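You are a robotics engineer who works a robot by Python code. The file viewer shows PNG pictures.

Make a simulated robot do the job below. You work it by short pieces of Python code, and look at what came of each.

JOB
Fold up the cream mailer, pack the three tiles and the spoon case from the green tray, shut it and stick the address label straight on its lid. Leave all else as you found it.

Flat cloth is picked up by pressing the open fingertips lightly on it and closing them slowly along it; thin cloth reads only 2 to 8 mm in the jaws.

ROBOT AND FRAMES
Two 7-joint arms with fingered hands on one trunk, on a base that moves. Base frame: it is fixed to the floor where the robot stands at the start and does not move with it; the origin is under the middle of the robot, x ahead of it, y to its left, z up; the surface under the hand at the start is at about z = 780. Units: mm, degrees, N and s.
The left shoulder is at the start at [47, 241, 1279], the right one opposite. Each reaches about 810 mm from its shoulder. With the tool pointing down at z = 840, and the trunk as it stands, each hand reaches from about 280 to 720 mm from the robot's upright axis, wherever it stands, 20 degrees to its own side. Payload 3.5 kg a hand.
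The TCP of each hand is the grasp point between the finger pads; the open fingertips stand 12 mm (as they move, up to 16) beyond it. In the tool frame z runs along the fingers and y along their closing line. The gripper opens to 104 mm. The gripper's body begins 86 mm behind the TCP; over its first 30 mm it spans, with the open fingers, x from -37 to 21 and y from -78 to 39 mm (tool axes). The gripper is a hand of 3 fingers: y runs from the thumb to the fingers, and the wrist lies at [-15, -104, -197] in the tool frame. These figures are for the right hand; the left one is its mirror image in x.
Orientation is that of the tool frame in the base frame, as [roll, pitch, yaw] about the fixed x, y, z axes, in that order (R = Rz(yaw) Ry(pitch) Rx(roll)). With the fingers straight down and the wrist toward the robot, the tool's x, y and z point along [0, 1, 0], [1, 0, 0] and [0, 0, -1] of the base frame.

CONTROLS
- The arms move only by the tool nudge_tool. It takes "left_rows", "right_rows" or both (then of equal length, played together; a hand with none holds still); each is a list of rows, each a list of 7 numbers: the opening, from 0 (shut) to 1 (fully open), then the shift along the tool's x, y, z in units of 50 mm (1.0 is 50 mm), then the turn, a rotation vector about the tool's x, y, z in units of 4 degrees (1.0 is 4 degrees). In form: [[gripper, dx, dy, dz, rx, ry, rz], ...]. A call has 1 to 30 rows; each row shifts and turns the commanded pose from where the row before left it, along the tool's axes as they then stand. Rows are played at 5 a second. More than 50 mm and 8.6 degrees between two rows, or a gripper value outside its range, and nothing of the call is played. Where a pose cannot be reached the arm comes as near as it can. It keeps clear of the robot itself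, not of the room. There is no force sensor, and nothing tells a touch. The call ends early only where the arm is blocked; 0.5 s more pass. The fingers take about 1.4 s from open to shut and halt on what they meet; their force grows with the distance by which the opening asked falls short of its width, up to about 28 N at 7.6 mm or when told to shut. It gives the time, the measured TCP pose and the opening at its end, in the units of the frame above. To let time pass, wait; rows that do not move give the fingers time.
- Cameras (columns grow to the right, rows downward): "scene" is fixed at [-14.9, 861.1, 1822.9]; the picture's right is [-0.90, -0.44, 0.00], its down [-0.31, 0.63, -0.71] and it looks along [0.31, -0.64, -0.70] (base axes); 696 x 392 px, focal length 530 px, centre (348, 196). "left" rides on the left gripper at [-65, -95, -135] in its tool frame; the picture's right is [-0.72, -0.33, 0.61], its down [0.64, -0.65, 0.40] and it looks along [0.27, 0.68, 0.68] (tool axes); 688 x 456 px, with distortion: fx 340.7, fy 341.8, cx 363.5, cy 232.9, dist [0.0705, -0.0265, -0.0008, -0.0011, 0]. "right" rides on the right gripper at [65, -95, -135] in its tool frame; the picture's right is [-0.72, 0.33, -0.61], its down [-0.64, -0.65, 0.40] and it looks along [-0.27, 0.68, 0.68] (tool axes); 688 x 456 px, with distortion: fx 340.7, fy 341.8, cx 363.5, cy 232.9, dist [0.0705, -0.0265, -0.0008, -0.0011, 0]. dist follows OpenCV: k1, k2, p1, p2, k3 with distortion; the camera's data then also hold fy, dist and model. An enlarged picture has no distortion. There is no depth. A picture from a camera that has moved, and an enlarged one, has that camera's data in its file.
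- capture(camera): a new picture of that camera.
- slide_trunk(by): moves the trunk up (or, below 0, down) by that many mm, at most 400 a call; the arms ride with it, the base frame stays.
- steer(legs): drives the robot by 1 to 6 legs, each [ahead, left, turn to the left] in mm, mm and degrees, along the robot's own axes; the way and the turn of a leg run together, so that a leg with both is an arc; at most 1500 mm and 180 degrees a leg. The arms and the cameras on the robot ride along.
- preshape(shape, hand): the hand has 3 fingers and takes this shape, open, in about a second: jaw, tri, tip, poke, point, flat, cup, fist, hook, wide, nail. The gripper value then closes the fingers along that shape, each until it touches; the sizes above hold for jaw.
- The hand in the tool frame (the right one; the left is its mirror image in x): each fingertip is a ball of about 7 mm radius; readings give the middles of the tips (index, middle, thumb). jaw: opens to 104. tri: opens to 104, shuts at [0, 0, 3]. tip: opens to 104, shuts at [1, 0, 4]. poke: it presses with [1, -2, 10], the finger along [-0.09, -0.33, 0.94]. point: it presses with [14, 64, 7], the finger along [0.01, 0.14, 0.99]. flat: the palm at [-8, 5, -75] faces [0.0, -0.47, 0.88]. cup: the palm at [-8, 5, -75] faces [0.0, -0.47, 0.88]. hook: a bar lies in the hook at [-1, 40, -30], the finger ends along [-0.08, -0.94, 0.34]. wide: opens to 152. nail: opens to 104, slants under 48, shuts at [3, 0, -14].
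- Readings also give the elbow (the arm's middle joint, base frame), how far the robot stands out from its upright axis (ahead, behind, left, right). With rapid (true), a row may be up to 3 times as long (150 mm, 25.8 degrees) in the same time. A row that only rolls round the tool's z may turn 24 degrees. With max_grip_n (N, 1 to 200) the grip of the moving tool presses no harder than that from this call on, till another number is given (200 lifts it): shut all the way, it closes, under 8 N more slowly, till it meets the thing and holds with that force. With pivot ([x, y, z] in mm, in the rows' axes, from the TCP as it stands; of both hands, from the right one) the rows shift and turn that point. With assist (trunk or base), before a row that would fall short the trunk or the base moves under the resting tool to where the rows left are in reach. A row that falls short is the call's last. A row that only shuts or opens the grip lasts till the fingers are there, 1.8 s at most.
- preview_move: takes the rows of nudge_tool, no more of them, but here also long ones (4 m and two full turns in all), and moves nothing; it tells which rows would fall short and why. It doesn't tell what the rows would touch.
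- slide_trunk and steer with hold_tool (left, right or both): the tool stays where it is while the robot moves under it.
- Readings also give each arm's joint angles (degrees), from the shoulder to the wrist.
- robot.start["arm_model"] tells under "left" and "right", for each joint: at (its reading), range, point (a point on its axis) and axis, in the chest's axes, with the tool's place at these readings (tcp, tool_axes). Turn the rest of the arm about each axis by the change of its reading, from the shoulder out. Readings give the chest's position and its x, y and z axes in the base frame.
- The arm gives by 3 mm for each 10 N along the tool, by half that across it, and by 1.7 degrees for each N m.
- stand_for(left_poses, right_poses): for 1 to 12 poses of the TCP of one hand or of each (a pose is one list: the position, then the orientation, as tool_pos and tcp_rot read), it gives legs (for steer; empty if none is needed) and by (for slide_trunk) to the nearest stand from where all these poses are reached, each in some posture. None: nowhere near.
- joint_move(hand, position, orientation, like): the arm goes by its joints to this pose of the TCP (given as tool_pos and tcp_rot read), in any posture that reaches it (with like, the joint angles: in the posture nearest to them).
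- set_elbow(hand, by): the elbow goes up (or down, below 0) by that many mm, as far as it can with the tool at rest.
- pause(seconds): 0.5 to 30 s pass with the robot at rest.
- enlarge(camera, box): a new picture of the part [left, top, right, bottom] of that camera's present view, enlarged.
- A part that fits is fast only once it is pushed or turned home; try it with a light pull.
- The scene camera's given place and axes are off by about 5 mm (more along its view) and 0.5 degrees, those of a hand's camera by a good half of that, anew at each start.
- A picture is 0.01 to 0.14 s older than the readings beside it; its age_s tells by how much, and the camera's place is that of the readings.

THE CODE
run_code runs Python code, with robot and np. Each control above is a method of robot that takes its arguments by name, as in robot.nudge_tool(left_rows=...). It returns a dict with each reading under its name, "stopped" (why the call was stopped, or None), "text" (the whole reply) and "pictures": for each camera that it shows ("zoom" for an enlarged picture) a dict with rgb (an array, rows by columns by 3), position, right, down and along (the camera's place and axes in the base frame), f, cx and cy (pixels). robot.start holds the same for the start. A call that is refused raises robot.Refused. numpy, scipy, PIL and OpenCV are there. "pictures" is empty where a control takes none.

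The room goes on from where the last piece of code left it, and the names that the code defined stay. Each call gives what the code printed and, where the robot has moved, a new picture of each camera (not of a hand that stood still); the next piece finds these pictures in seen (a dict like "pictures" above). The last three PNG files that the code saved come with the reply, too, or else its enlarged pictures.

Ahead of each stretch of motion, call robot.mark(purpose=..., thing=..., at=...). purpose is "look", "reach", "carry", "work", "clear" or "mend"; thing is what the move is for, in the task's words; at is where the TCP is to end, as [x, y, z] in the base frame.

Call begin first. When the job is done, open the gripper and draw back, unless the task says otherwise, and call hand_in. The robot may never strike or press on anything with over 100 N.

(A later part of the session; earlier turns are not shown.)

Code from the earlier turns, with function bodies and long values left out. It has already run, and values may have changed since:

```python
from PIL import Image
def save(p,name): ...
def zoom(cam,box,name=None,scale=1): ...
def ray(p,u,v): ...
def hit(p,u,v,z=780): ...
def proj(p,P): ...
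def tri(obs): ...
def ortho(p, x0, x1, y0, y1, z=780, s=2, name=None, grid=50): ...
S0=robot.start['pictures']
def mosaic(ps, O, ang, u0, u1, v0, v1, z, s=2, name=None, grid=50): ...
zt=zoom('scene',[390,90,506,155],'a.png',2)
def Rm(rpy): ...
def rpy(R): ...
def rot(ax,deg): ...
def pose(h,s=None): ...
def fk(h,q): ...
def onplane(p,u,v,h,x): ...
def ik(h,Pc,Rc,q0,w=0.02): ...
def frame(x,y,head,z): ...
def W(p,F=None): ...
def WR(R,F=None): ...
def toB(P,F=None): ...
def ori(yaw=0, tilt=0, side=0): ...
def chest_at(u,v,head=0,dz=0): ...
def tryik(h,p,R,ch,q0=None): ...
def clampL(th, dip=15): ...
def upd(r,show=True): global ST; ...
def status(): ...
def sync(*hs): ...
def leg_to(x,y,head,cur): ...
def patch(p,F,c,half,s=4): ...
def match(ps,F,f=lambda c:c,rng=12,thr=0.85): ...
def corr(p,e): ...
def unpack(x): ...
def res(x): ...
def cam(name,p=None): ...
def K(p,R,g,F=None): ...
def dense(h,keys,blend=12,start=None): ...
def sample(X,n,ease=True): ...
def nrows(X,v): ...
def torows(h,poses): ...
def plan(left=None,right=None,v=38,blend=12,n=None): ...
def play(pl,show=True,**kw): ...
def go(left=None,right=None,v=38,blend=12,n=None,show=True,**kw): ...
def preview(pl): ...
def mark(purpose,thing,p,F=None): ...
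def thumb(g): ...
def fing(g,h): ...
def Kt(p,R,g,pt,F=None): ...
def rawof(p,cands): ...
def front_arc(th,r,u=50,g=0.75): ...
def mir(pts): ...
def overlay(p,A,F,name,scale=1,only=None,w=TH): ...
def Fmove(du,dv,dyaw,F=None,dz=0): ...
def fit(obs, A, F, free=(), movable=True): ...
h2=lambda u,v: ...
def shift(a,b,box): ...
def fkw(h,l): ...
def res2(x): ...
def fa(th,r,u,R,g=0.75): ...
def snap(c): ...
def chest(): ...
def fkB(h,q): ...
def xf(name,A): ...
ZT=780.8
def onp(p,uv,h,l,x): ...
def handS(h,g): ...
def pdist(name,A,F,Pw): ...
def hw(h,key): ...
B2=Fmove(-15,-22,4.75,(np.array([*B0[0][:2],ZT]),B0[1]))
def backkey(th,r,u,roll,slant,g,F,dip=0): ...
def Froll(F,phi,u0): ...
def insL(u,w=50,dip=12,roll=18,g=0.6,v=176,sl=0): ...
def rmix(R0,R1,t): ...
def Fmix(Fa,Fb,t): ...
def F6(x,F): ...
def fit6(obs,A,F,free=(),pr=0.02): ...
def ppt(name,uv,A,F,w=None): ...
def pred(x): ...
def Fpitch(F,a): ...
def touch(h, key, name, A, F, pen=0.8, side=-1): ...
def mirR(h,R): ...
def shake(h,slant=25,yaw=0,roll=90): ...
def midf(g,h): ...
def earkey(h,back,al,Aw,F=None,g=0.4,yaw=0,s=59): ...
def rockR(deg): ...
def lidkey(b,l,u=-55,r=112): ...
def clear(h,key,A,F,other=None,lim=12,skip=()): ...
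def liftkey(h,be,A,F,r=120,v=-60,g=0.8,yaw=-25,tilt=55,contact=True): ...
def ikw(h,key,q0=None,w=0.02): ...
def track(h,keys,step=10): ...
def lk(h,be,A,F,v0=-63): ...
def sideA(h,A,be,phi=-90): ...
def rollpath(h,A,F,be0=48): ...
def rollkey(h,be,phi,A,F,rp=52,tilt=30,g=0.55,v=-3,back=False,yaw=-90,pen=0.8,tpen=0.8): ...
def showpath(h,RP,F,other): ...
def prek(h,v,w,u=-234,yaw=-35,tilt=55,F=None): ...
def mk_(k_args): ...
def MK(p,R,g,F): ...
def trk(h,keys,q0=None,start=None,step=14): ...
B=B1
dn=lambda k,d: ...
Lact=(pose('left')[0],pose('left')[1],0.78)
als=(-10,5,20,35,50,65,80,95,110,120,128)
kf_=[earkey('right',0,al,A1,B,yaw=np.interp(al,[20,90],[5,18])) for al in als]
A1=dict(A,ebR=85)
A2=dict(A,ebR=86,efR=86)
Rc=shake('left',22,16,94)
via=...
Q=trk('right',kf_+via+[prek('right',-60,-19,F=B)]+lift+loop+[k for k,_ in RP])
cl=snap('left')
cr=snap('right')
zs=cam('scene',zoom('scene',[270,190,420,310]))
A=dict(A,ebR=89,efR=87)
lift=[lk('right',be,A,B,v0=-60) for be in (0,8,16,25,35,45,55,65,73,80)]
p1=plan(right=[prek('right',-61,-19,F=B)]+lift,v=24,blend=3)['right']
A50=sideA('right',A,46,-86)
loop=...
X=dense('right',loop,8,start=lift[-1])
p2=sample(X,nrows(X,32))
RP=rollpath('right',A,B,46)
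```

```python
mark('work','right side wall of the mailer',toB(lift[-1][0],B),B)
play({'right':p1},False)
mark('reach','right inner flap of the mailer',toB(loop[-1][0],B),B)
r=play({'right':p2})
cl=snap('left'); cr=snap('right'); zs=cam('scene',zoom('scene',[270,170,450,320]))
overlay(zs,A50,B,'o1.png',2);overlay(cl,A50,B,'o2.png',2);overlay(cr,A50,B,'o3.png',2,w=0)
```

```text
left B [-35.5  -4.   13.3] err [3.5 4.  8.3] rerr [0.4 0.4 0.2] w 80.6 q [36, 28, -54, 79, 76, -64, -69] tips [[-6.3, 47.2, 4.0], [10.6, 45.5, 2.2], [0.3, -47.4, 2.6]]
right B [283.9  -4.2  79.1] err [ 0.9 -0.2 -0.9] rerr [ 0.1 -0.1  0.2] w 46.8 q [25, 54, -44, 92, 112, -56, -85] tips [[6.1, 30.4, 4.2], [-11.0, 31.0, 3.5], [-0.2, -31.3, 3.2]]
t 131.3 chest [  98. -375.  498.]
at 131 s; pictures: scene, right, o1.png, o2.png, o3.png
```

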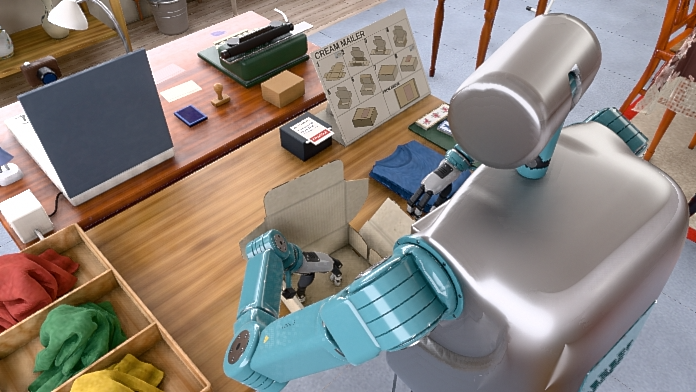

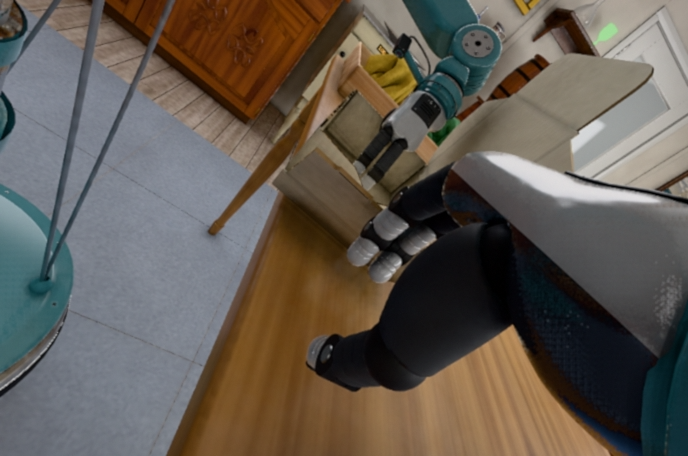

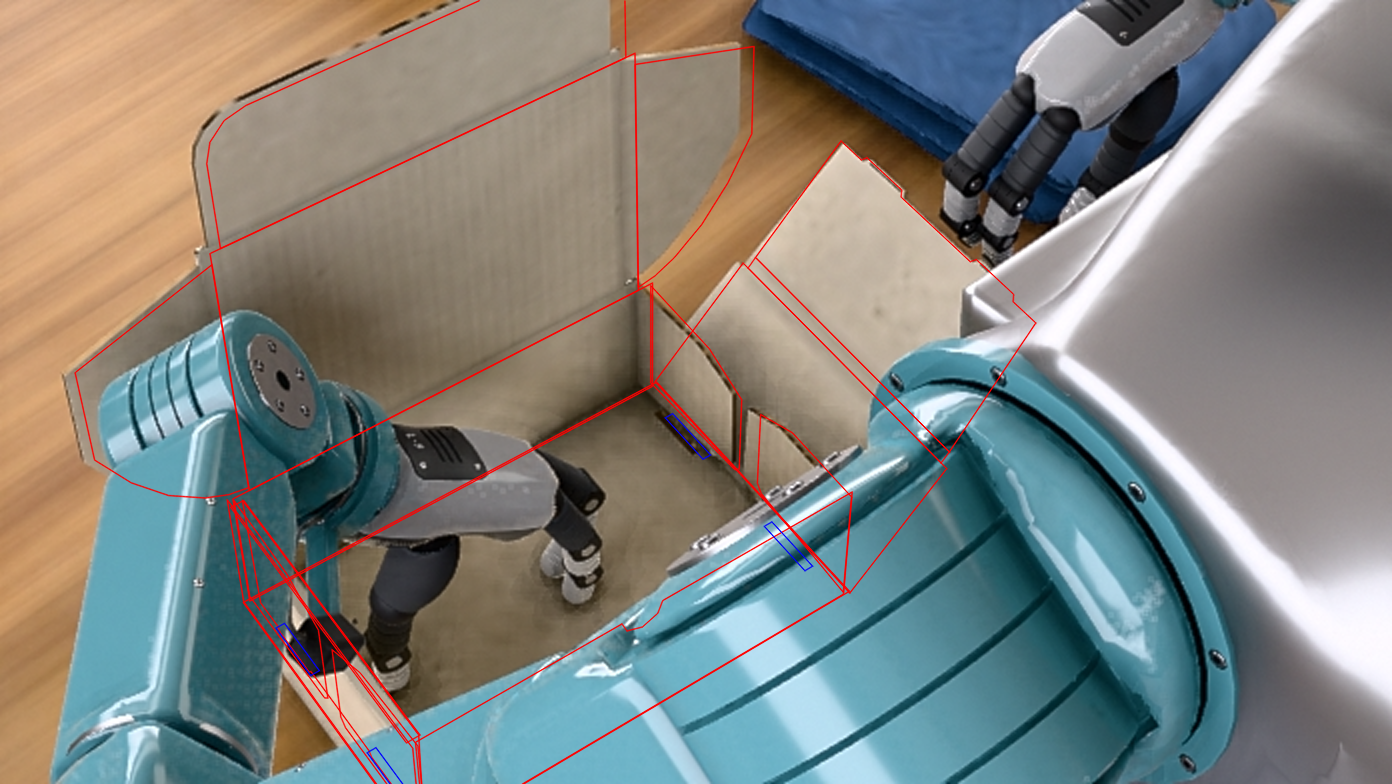

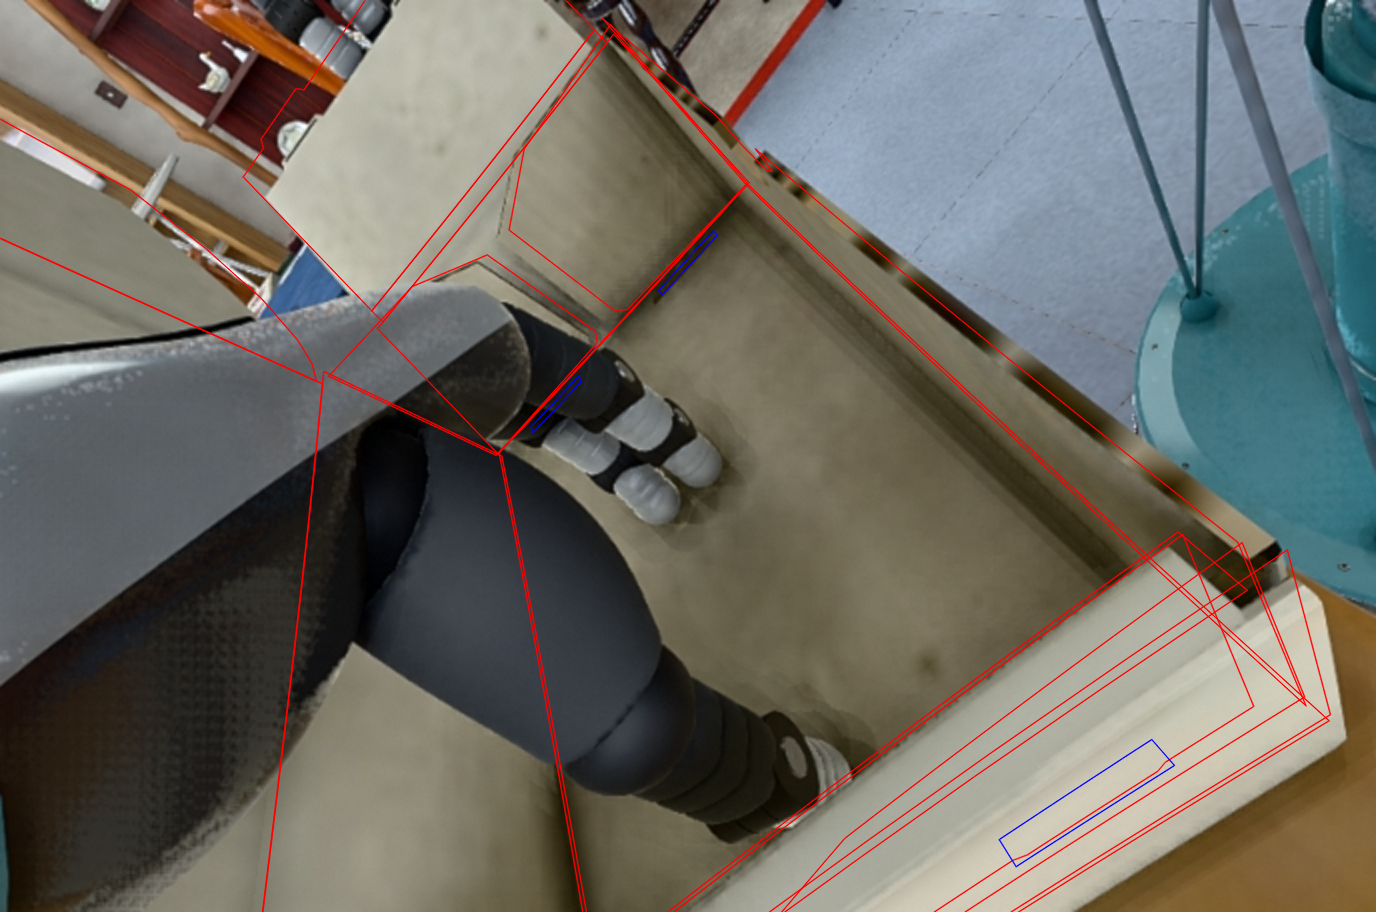

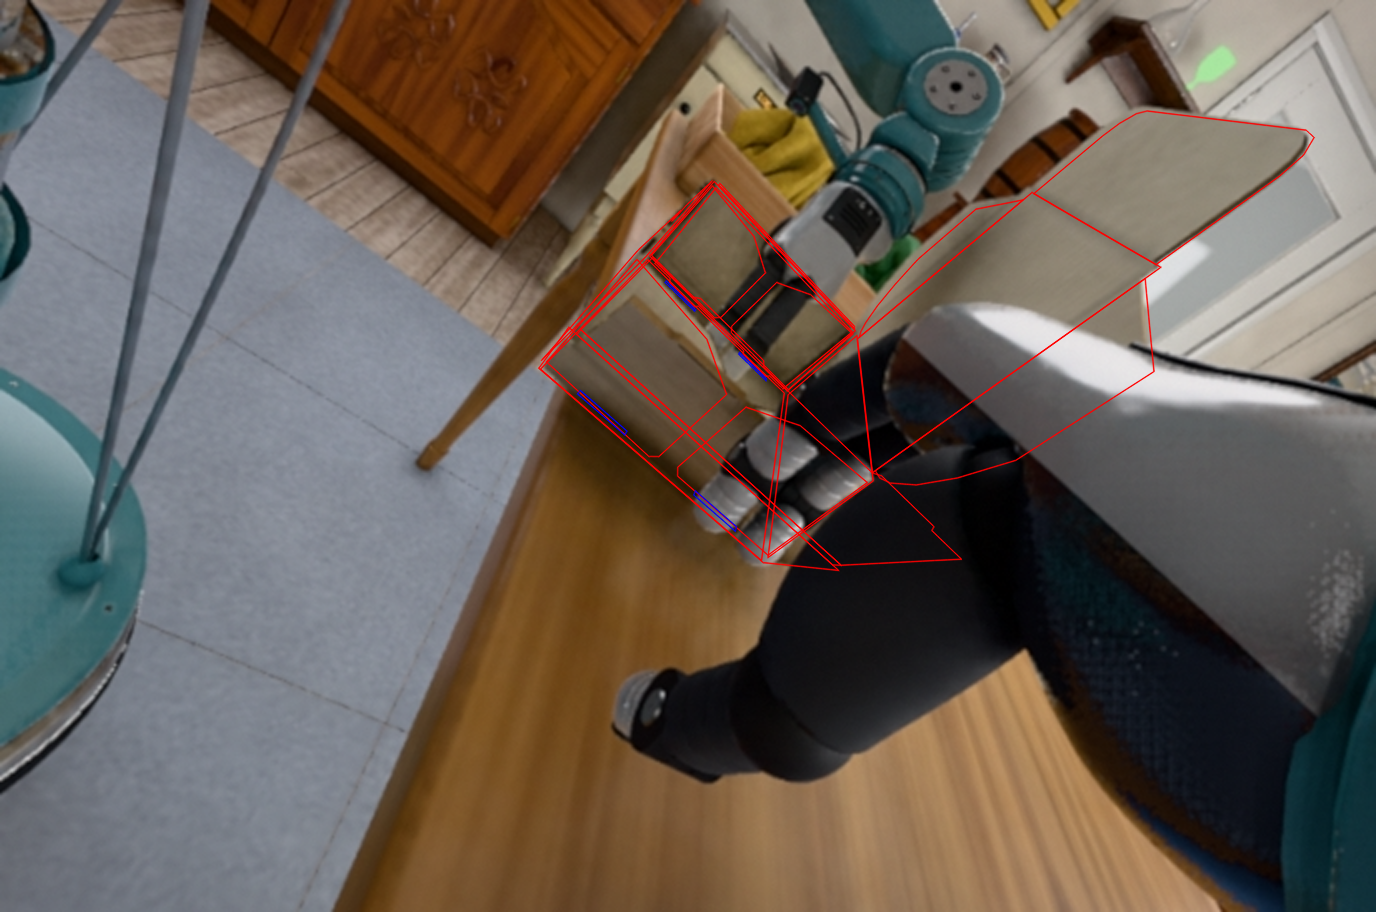

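```python
obs=[(zs,'inR',(269.4,70.7),h2(842,145)),(zs,'base',(108.3,55.8),h2(660,410)),(zs,'flapR',(169.8,270.8),h2(740,44)),(zs,'sideR',(190.6,77.5),h2(736,262)),
(cl,'base',(108.3,-24.5),h2(657,301)),(cl,'base',(108.3,-55.8),h2(712,239)),(cl,'inR',(269.4,70.7),h2(267,195)),(cr,'inR',(269.4,-70.7),h2(634,297),1.5),(cr,'base',(115.8,-77.5),h2(546,368),0)]
A1,B1=fit(obs,dict(A,sideR=43),B,free=('sideR','inR','lid'))
B=B1; A=dict(A,lid=float(A1['lid']))
def rollpath2(h,A,F,be0):
    out=[]
    for be,phi,rp,t,g in [(be0,-86,50,18,0.45),(62,-84,50,24,0.48),(76,-80,52,30,0.5),(88,-72,54,34,0.52),(90,-55,56,35,0.55),(90,-35,57,35,0.58),(90,-15,57,33,0.6)]:
        out.append(rollkey(h,be,phi,A,F,rp,t,g))
    for phi,rp,t in [(0,56,30),(15,55,24),(30,54,18),(45,53,12),(60,53,6),(72,53,3),(82,53,2)]:
        out.append(rollkey(h,90,phi,A,F,rp,t,back=True))
    return out
RP=rollpath2('right',A,B,47); Lact=(pose('left')[0],pose('left')[1],0.78)
showpath('right',RP,B,Lact)
kf=MK((-112.5,-3,24),ori(-90,2),0.0,B)
p1=plan(right=[k for k,_ in RP[:9]],v=22,blend=5)['right']
X=dense('right',[k for k,_ in RP[9:]]+[kf],4,start=RP[8][0]); p2=sample(X,nrows(X,14))+[kf]*4
print(len(p1),len(p2)); preview({'right':p1+p2})
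```

```text
shift [-3.1  2.   0.5] {'sideR': np.float64(43.6), 'inR': np.float64(-2.4), 'lid': np.float64(-1.4)} res mm [1.6 2.2 0.3 0.4 0.2 0.7 0.4 0.6 1.1]
47 -86.0 0.45 th [296.  -6.  55.] f [237.  -3.  73.] fing-inR:-1 | O ftip-T:3 ttip-T:3 fing-T:10 thumb-T:14
62 -84.0 0.48 th [257.  -5.  86.] f [197.  -3. 111.] fing-inR:-1 | O ftip-T:3 ttip-T:3 fing-T:10 thumb-T:14
76 -80.0 0.5 th [214.  -6. 100.] f [156.  -3. 132.] fing-inR:-1 ftip-inR:8 | O ftip-T:3 ttip-T:3 fing-T:10 thumb-T:14
88 -72.0 0.52 th [169.  -6. 101.] f [111.  -3. 138.] fing-inR:-1 ftip-inR:-1 | O ftip-T:3 ttip-T:3 fing-T:10 thumb-T:14
90 -55.0 0.55 th [149.  -5.  94.] f [ 89.  -3. 134.] ftip-inR:-1 fing-inR:3 | O ftip-T:3 ttip-T:3 fing-T:10 thumb-T:14
90 -35.0 0.58 th [133.  -5.  81.] f [ 71.  -3. 123.] ftip-inR:-1 fing-inR:6 ttip-sideR:8 | O ftip-T:3 ttip-T:3 fing-T:10 thumb-T:14
90 -15.0 0.6 th [124.  -6.  65.] f [ 59.  -3. 106.] ftip-inR:-1 ttip-sideR:-1 ttip-efR:0 thumb-sideR:6 fing-inR:7 ttip-ebR:7 thumb-spineR:8 ttip-spineR:8 | O ftip-T:3 ttip-T:3 fing-T:10 thumb-T:14
90 0.0 0.63 th [125.  -5.  52.] f [55. -3. 91.] ttip-efR:-2 ftip-inR:-1 ttip-sideR:-1 thumb-efR:5 thumb-sideR:6 fing-inR:7 ttip-ebR:7 | O ftip-T:3 ttip-T:3 fing-T:10 thumb-T:14 fing-inR:16
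90 15.0 0.59 th [125.  -5.  46.] f [55. -3. 75.] ttip-efR:-2 ftip-inR:-1 ttip-sideR:-1 thumb-efR:4 thumb-sideR:5 fing-inR:7 ttip-ebR:7 | O ftip-T:3 ttip-T:3 fing-inR:6 fing-T:10 thumb-T:14
90 30.0 0.52 th [125.  -5.  41.] f [59. -3. 61.] ttip-efR:-2 ftip-inR:-1 ttip-sideR:-1 thumb-efR:4 thumb-sideR:5 fing-inR:7 ttip-ebR:7 | O ftip-T:3 ttip-T:3 fing-T:10 fing-inR:10 thumb-T:14
90 45.0 0.44 th [125.  -5.  37.] f [66. -3. 49.] ttip-efR:-2 ftip-inR:-1 ttip-sideR:-1 thumb-efR:3 thumb-sideR:4 fing-inR:7 ttip-ebR:7 | O ftip-T:3 ttip-T:3 fing-T:10 thumb-T:14
90 60.0 0.34 th [125.  -5.  33.] f [75. -3. 37.] ttip-efR:-2 ftip-inR:-1 ttip-sideR:-1 thumb-efR:3 thumb-sideR:3 fing-inR:7 ttip-ebR:7 | O ftip-T:3 ttip-T:3 fing-T:10 thumb-T:14
90 72.0 0.24 th [125.  -5.  30.] f [85. -3. 30.] ttip-efR:-2 ftip-inR:-1 ttip-sideR:-1 thumb-efR:3 thumb-sideR:3 fing-inR:6 ttip-ebR:7 | O ftip-T:3 ttip-T:3 fing-T:10 thumb-T:14
90 82.0 0.16 th [124.  -5.  26.] f [93. -3. 26.] ttip-efR:-2 ftip-inR:-1 ttip-sideR:-1 thumb-efR:3 thumb-sideR:4 fing-inR:5 ttip-ebR:7 | O ftip-T:3 ttip-T:3 fing-T:10 thumb-T:14
15 16
31 every row is in reach
right fingertips at the last pose, as now bent (base frame): [[308.0, 128.0, 801.0], [323.0, 120.0, 801.0], [284.0, 71.0, 800.0]]
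at 131 s; pictures: scene
```

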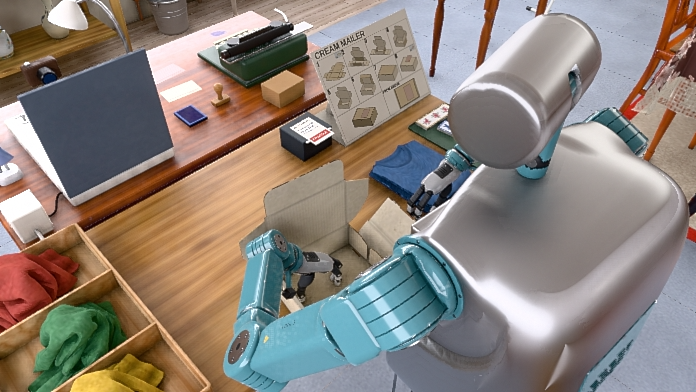

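```python
X=dense('right',[k for k,_ in RP]+[kf],4); 
mark('work','right side wall of the mailer',toB(kf[0],B),B)
r=play({'right':p1+p2[:-1]})
A=sideA('right',dict(A,ebR=90,efR=90),90,90)
cl=snap('left'); cr=snap('right'); zs=cam('scene',zoom('scene',[270,170,450,320]))
overlay(zs,A,B,'o1.png',2); z=zoom('left',[220,20,420,200],'o2.png',2); overlay(cr,A,B,'o3.png',2,w=0)
```

```text
left B [-32.6  -5.8  13.3] err [3.4 3.8 8.3] rerr [0.4 0.4 0.2] w 80.9 q [36, 27, -54, 79, 76, -64, -69] tips [[-6.3, 47.2, 4.0], [12.5, 46.4, 3.3], [0.0, -47.0, 4.8]]
right B [107.7  -4.4  26.1] err [-4.8 -1.4  2.1] rerr [-0.2  0.4  0.1] w 28.4 q [42, 28, -68, 86, 73, -49, -44] tips [[6.3, 22.2, 3.8], [-10.4, 23.4, 3.3], [0.8, -13.8, 1.1]]
t 137.8 chest [  96. -378.  500.]
at 138 s; pictures: scene, right, o1.png, o2.png, o3.png
```

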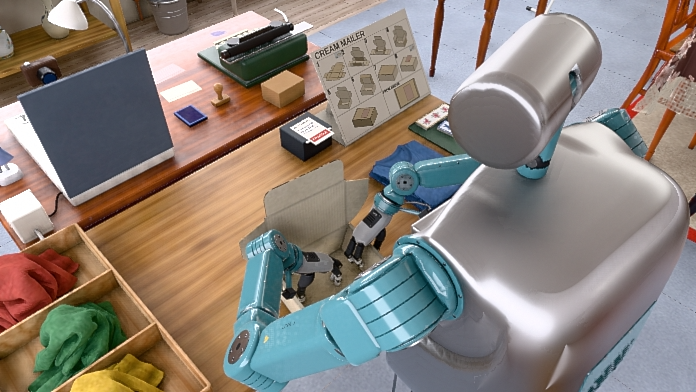

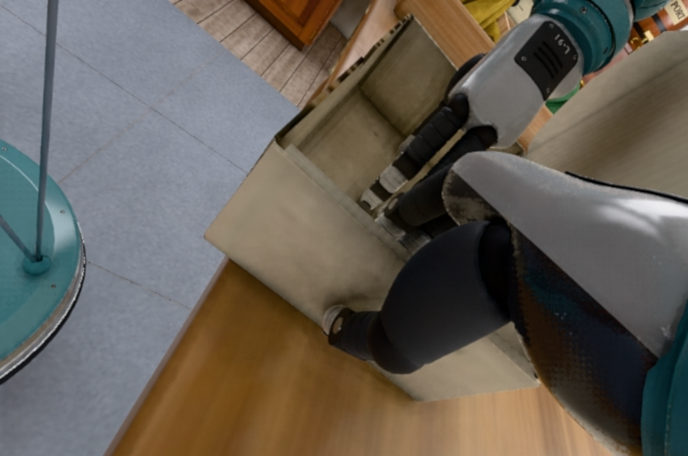

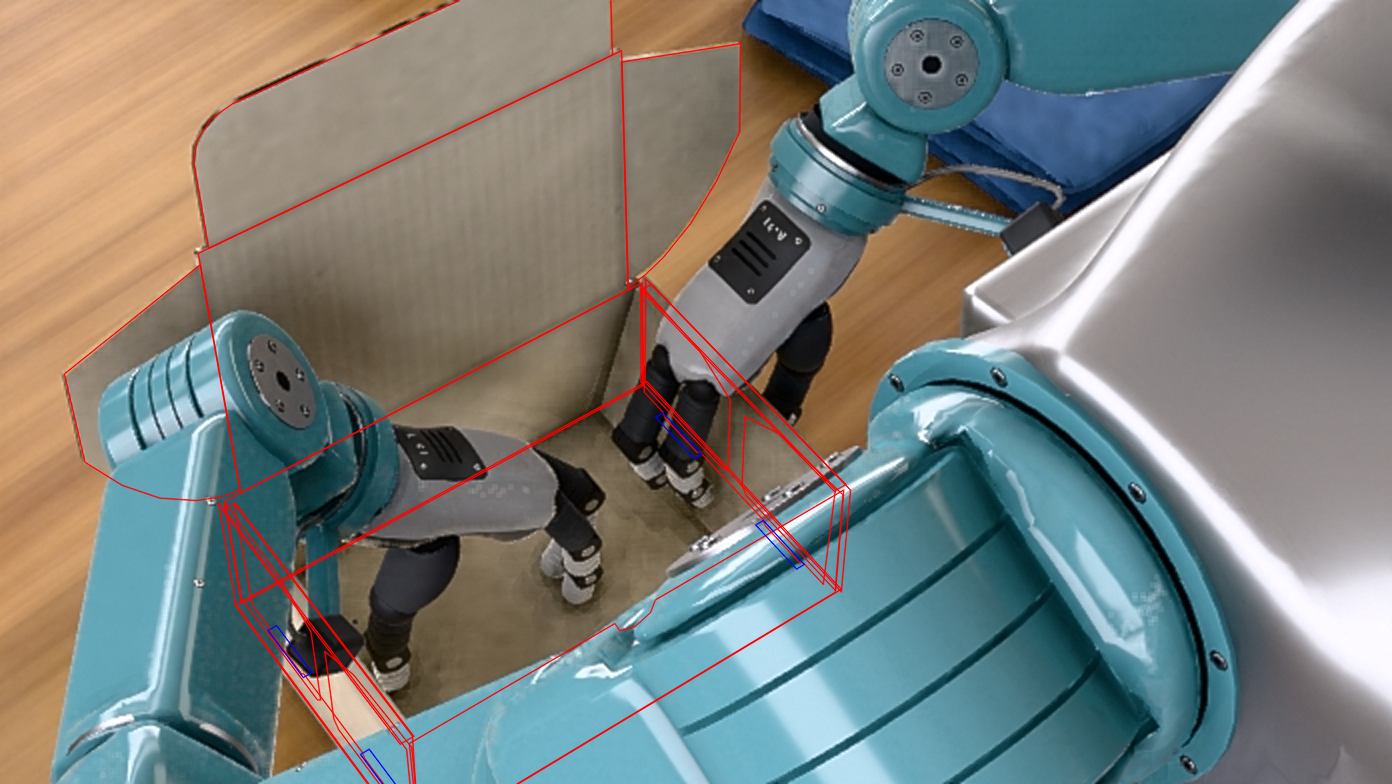

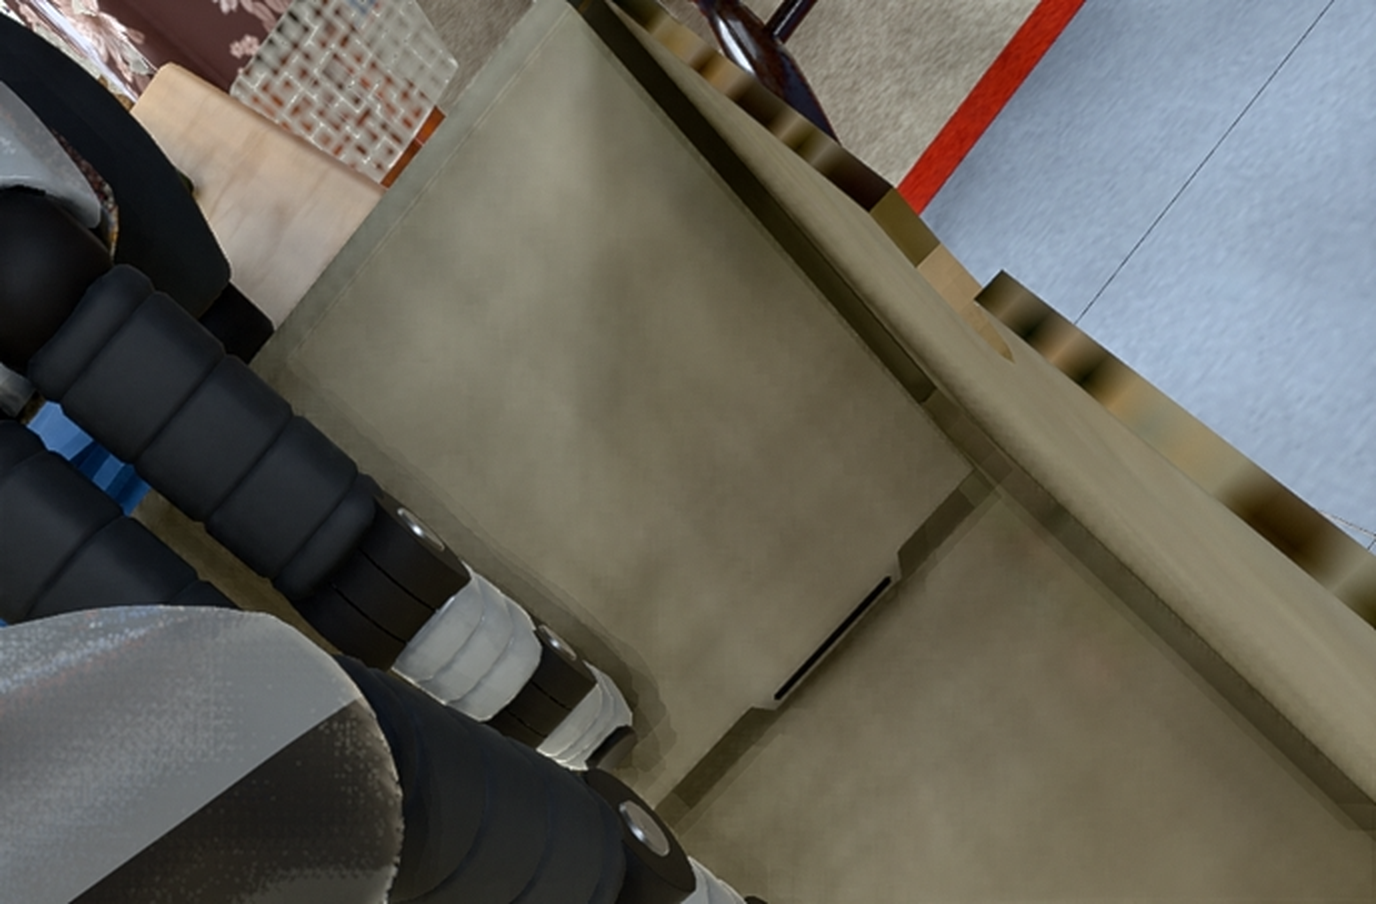

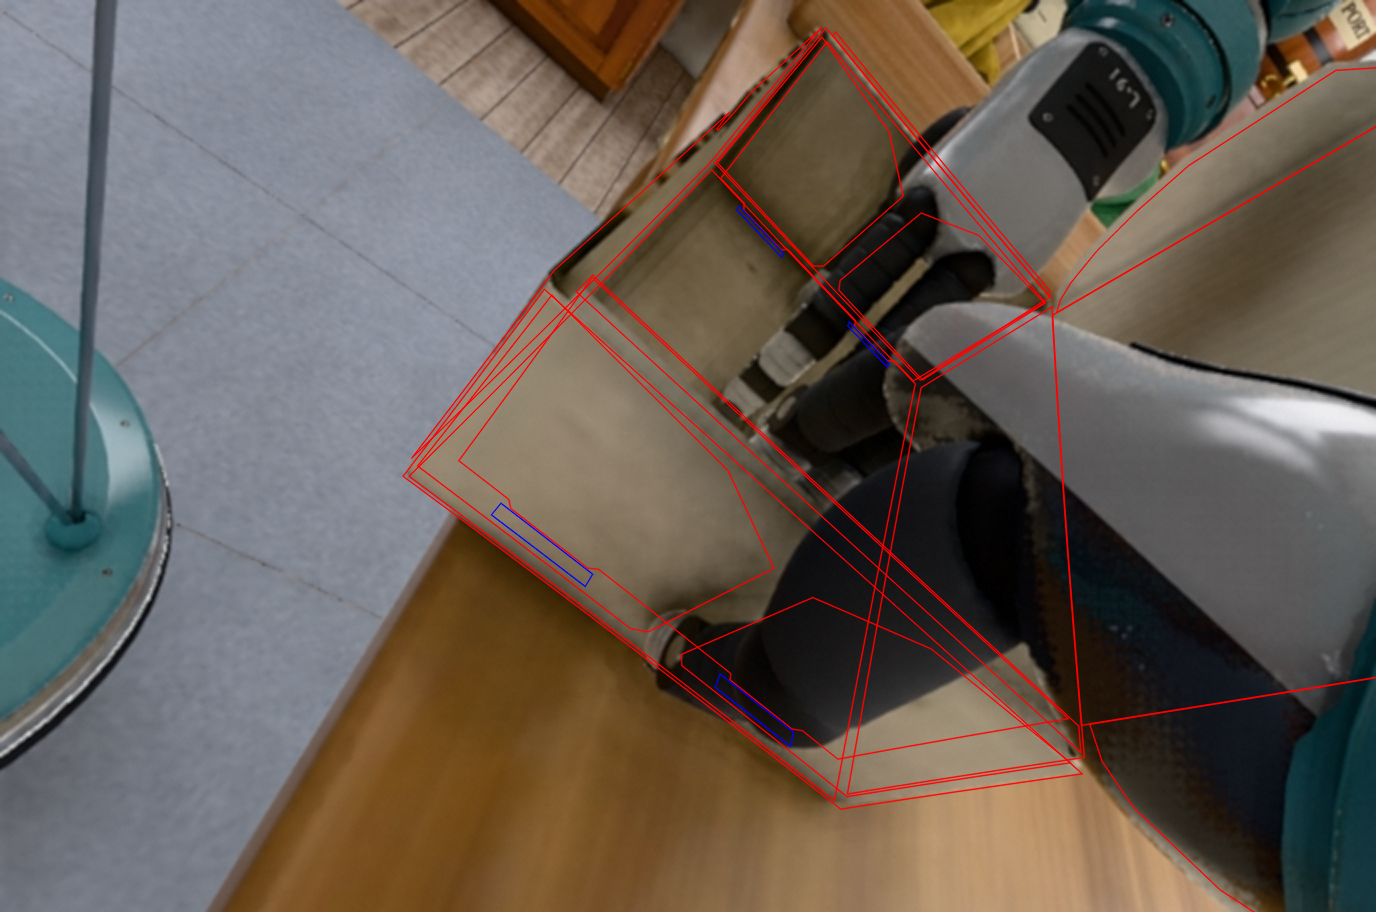

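```python
kf2=MK((-112.5,-3,28),ori(-90,2),0.0,B)
mark('work','right inner flap of the mailer',toB(kf2[0],B),B)
r=play({'right':[MK((-112.5,-3,26),ori(-90,2),0.0,B),kf2,kf2,kf2]})
z=zoom('left',[220,20,420,200],'o2.png',2)
```

```text
left B [-32.5  -5.7  13.3] err [3.5 3.9 8.3] rerr [0.4 0.4 0.2] w 80.9 q [36, 28, -54, 79, 76, -64, -69] tips [[-6.3, 47.2, 4.0], [12.5, 46.4, 3.3], [0.0, -47.0, 4.8]]
right B [110.9  -3.3  27. ] err [-1.6 -0.3 -1. ] rerr [-0.1  0.2  0.1] w 26.5 q [42, 28, -68, 87, 72, -49, -44] tips [[6.2, 20.5, 3.2], [-11.9, 20.9, 3.1], [0.5, -12.7, 0.7]]
t 139.2 chest [  96. -377.  500.]
at 140 s; pictures: scene, right, o2.png
```

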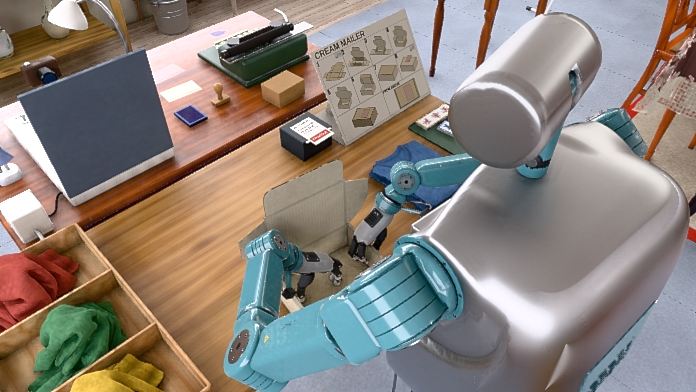

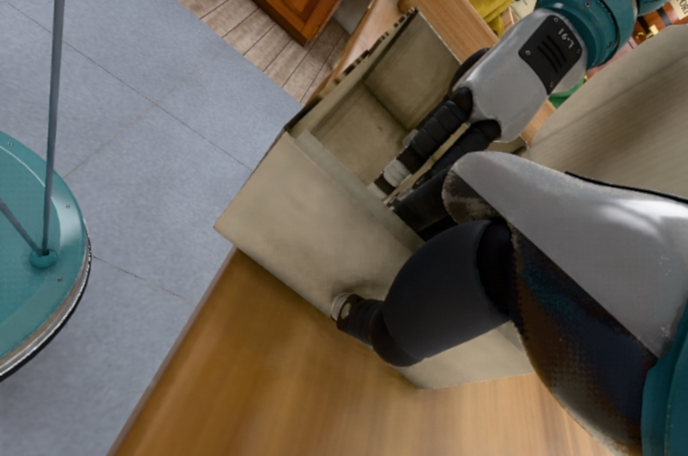

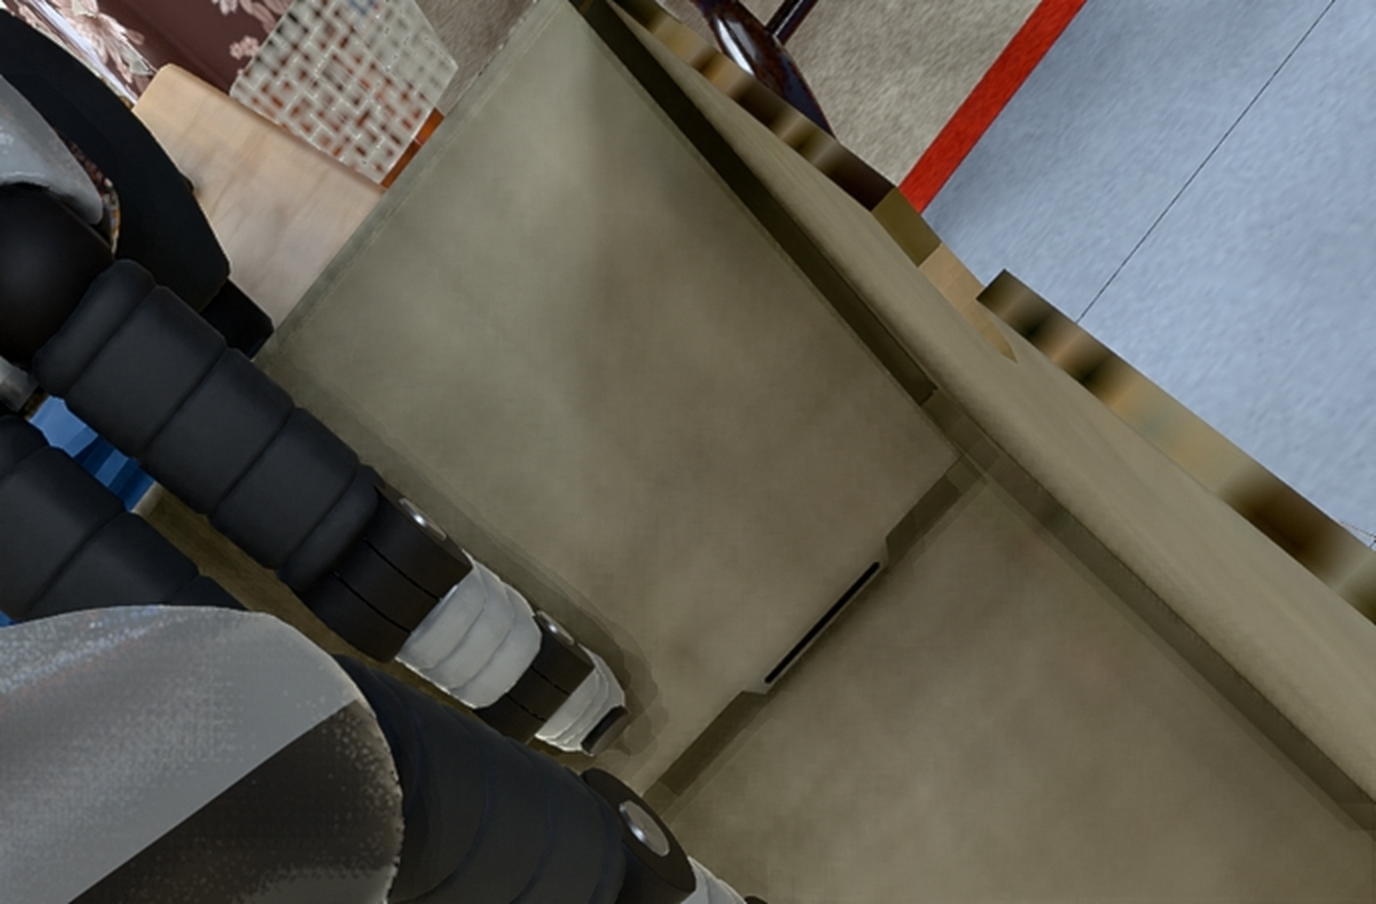

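```python
ks=[MK((-112.5-4.5*t,-3,28+0.3*t),ori(-90,2+8*t),0.0,B) for t in (0.3,0.65,1,1,1)]
mark('work','right inner flap of the mailer',toB(ks[-1][0],B),B)
r=play({'right':ks})
z=zoom('left',[220,20,420,200],'o2.png',2)
```

```text
left B [-32.5  -6.2  13.2] err [3.5 3.4 8.2] rerr [ 0.3  0.3 -0.1] w 80.9 q [36, 28, -54, 79, 76, -64, -69] tips [[-6.3, 47.2, 4.0], [10.7, 45.3, 2.9], [0.3, -46.4, 3.6]]
right B [115.2  -1.6  25.5] err [-1.8  1.4 -2.8] rerr [ 0.4 -0.2 -0.4] w 11.6 q [38, 31, -65, 86, 82, -45, -56] tips [[13.7, 11.2, 3.3], [-11.2, 12.5, 1.5], [4.2, -6.2, 0.8]]
t 141.9 chest [  97. -376.  498.]
at 142 s; pictures: scene, right, o2.png
```

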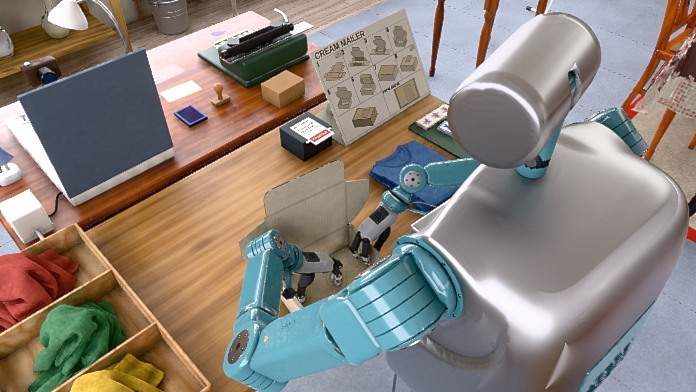

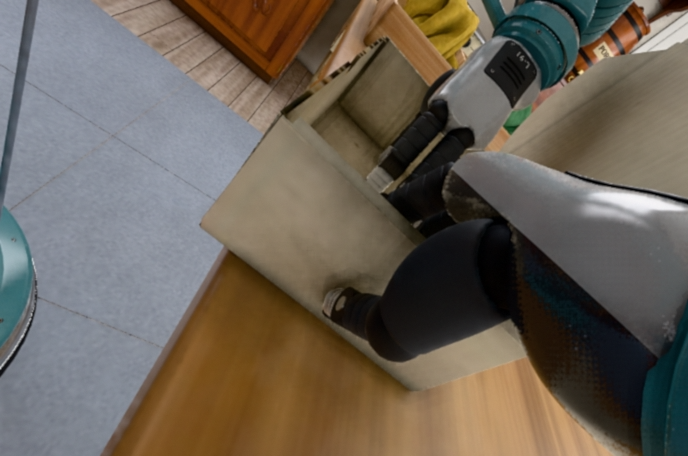

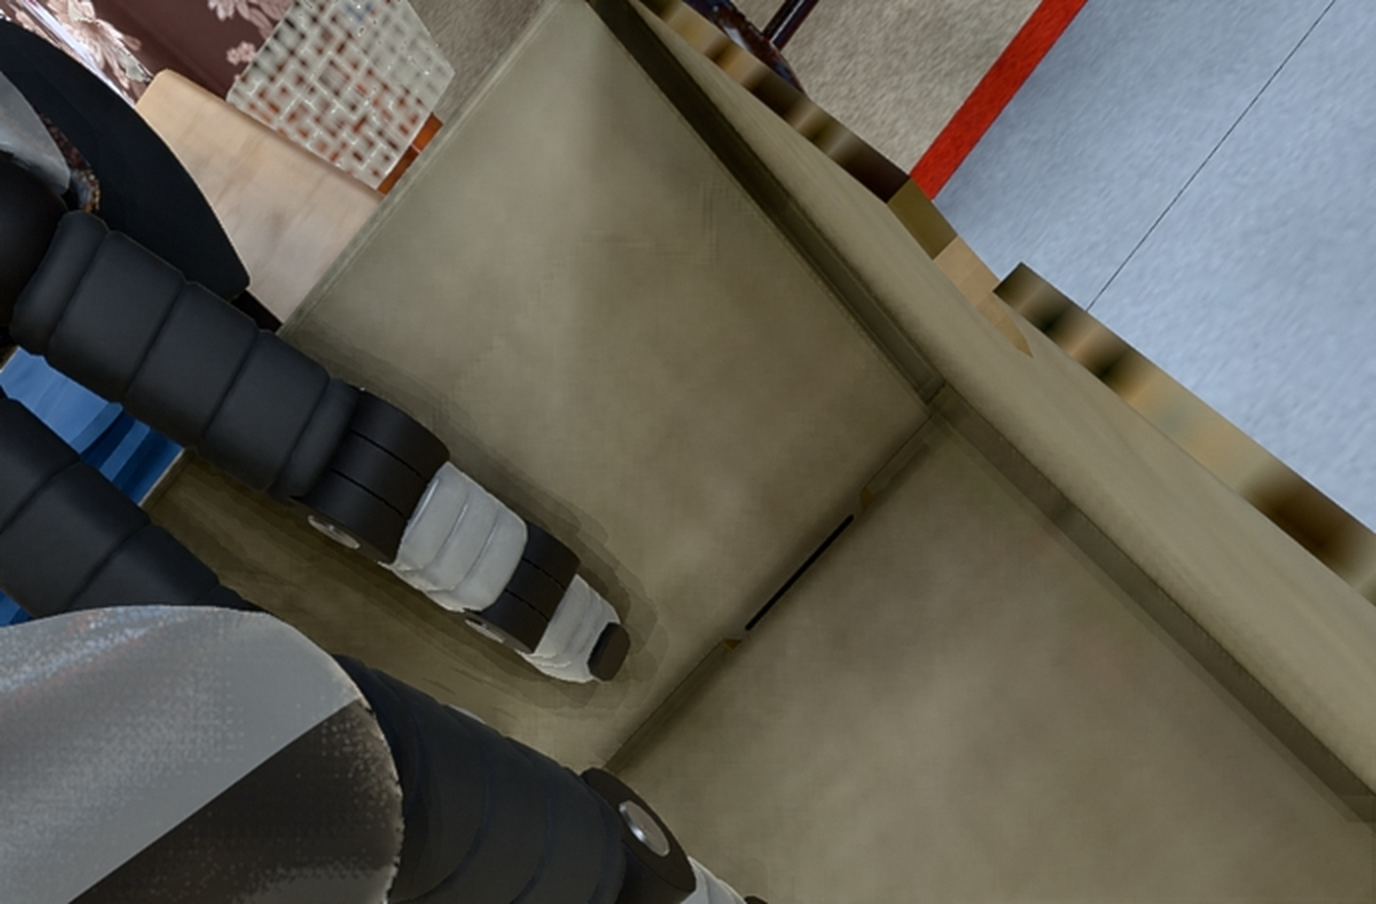

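```python
print(type(S0), list(S0.keys()) if isinstance(S0,dict) else None)
P0=S0['pictures'] if 'pictures' in S0 else S0
s0=cam('scene',P0['scene']); r0=cam('right',P0['right']); l0=cam('left',P0['left'])
ang=np.degrees(np.arctan2(B2[1][1,1],B2[1][0,1])); print(ang,B2[0])
mosaic([s0],B2[0],ang,-450,950,-200,600,ZT+10,s=1,name='o1.png',grid=100)
mosaic([r0],B2[0],ang,250,950,-200,500,ZT+15,s=1.6,name='o2.png',grid=50)
Image.fromarray(zt['rgb']).resize((1392,int(1392*zt['rgb'].shape[0]/zt['rgb'].shape[1])),Image.LANCZOS).save('o3.png')
```

```text
<class 'dict'> ['scene', 'right', 'left']
-19.099999999999998 [359.73610991 172.22699627 780.8       ]
at 142 s; pictures: o1.png, o2.png, o3.png
```

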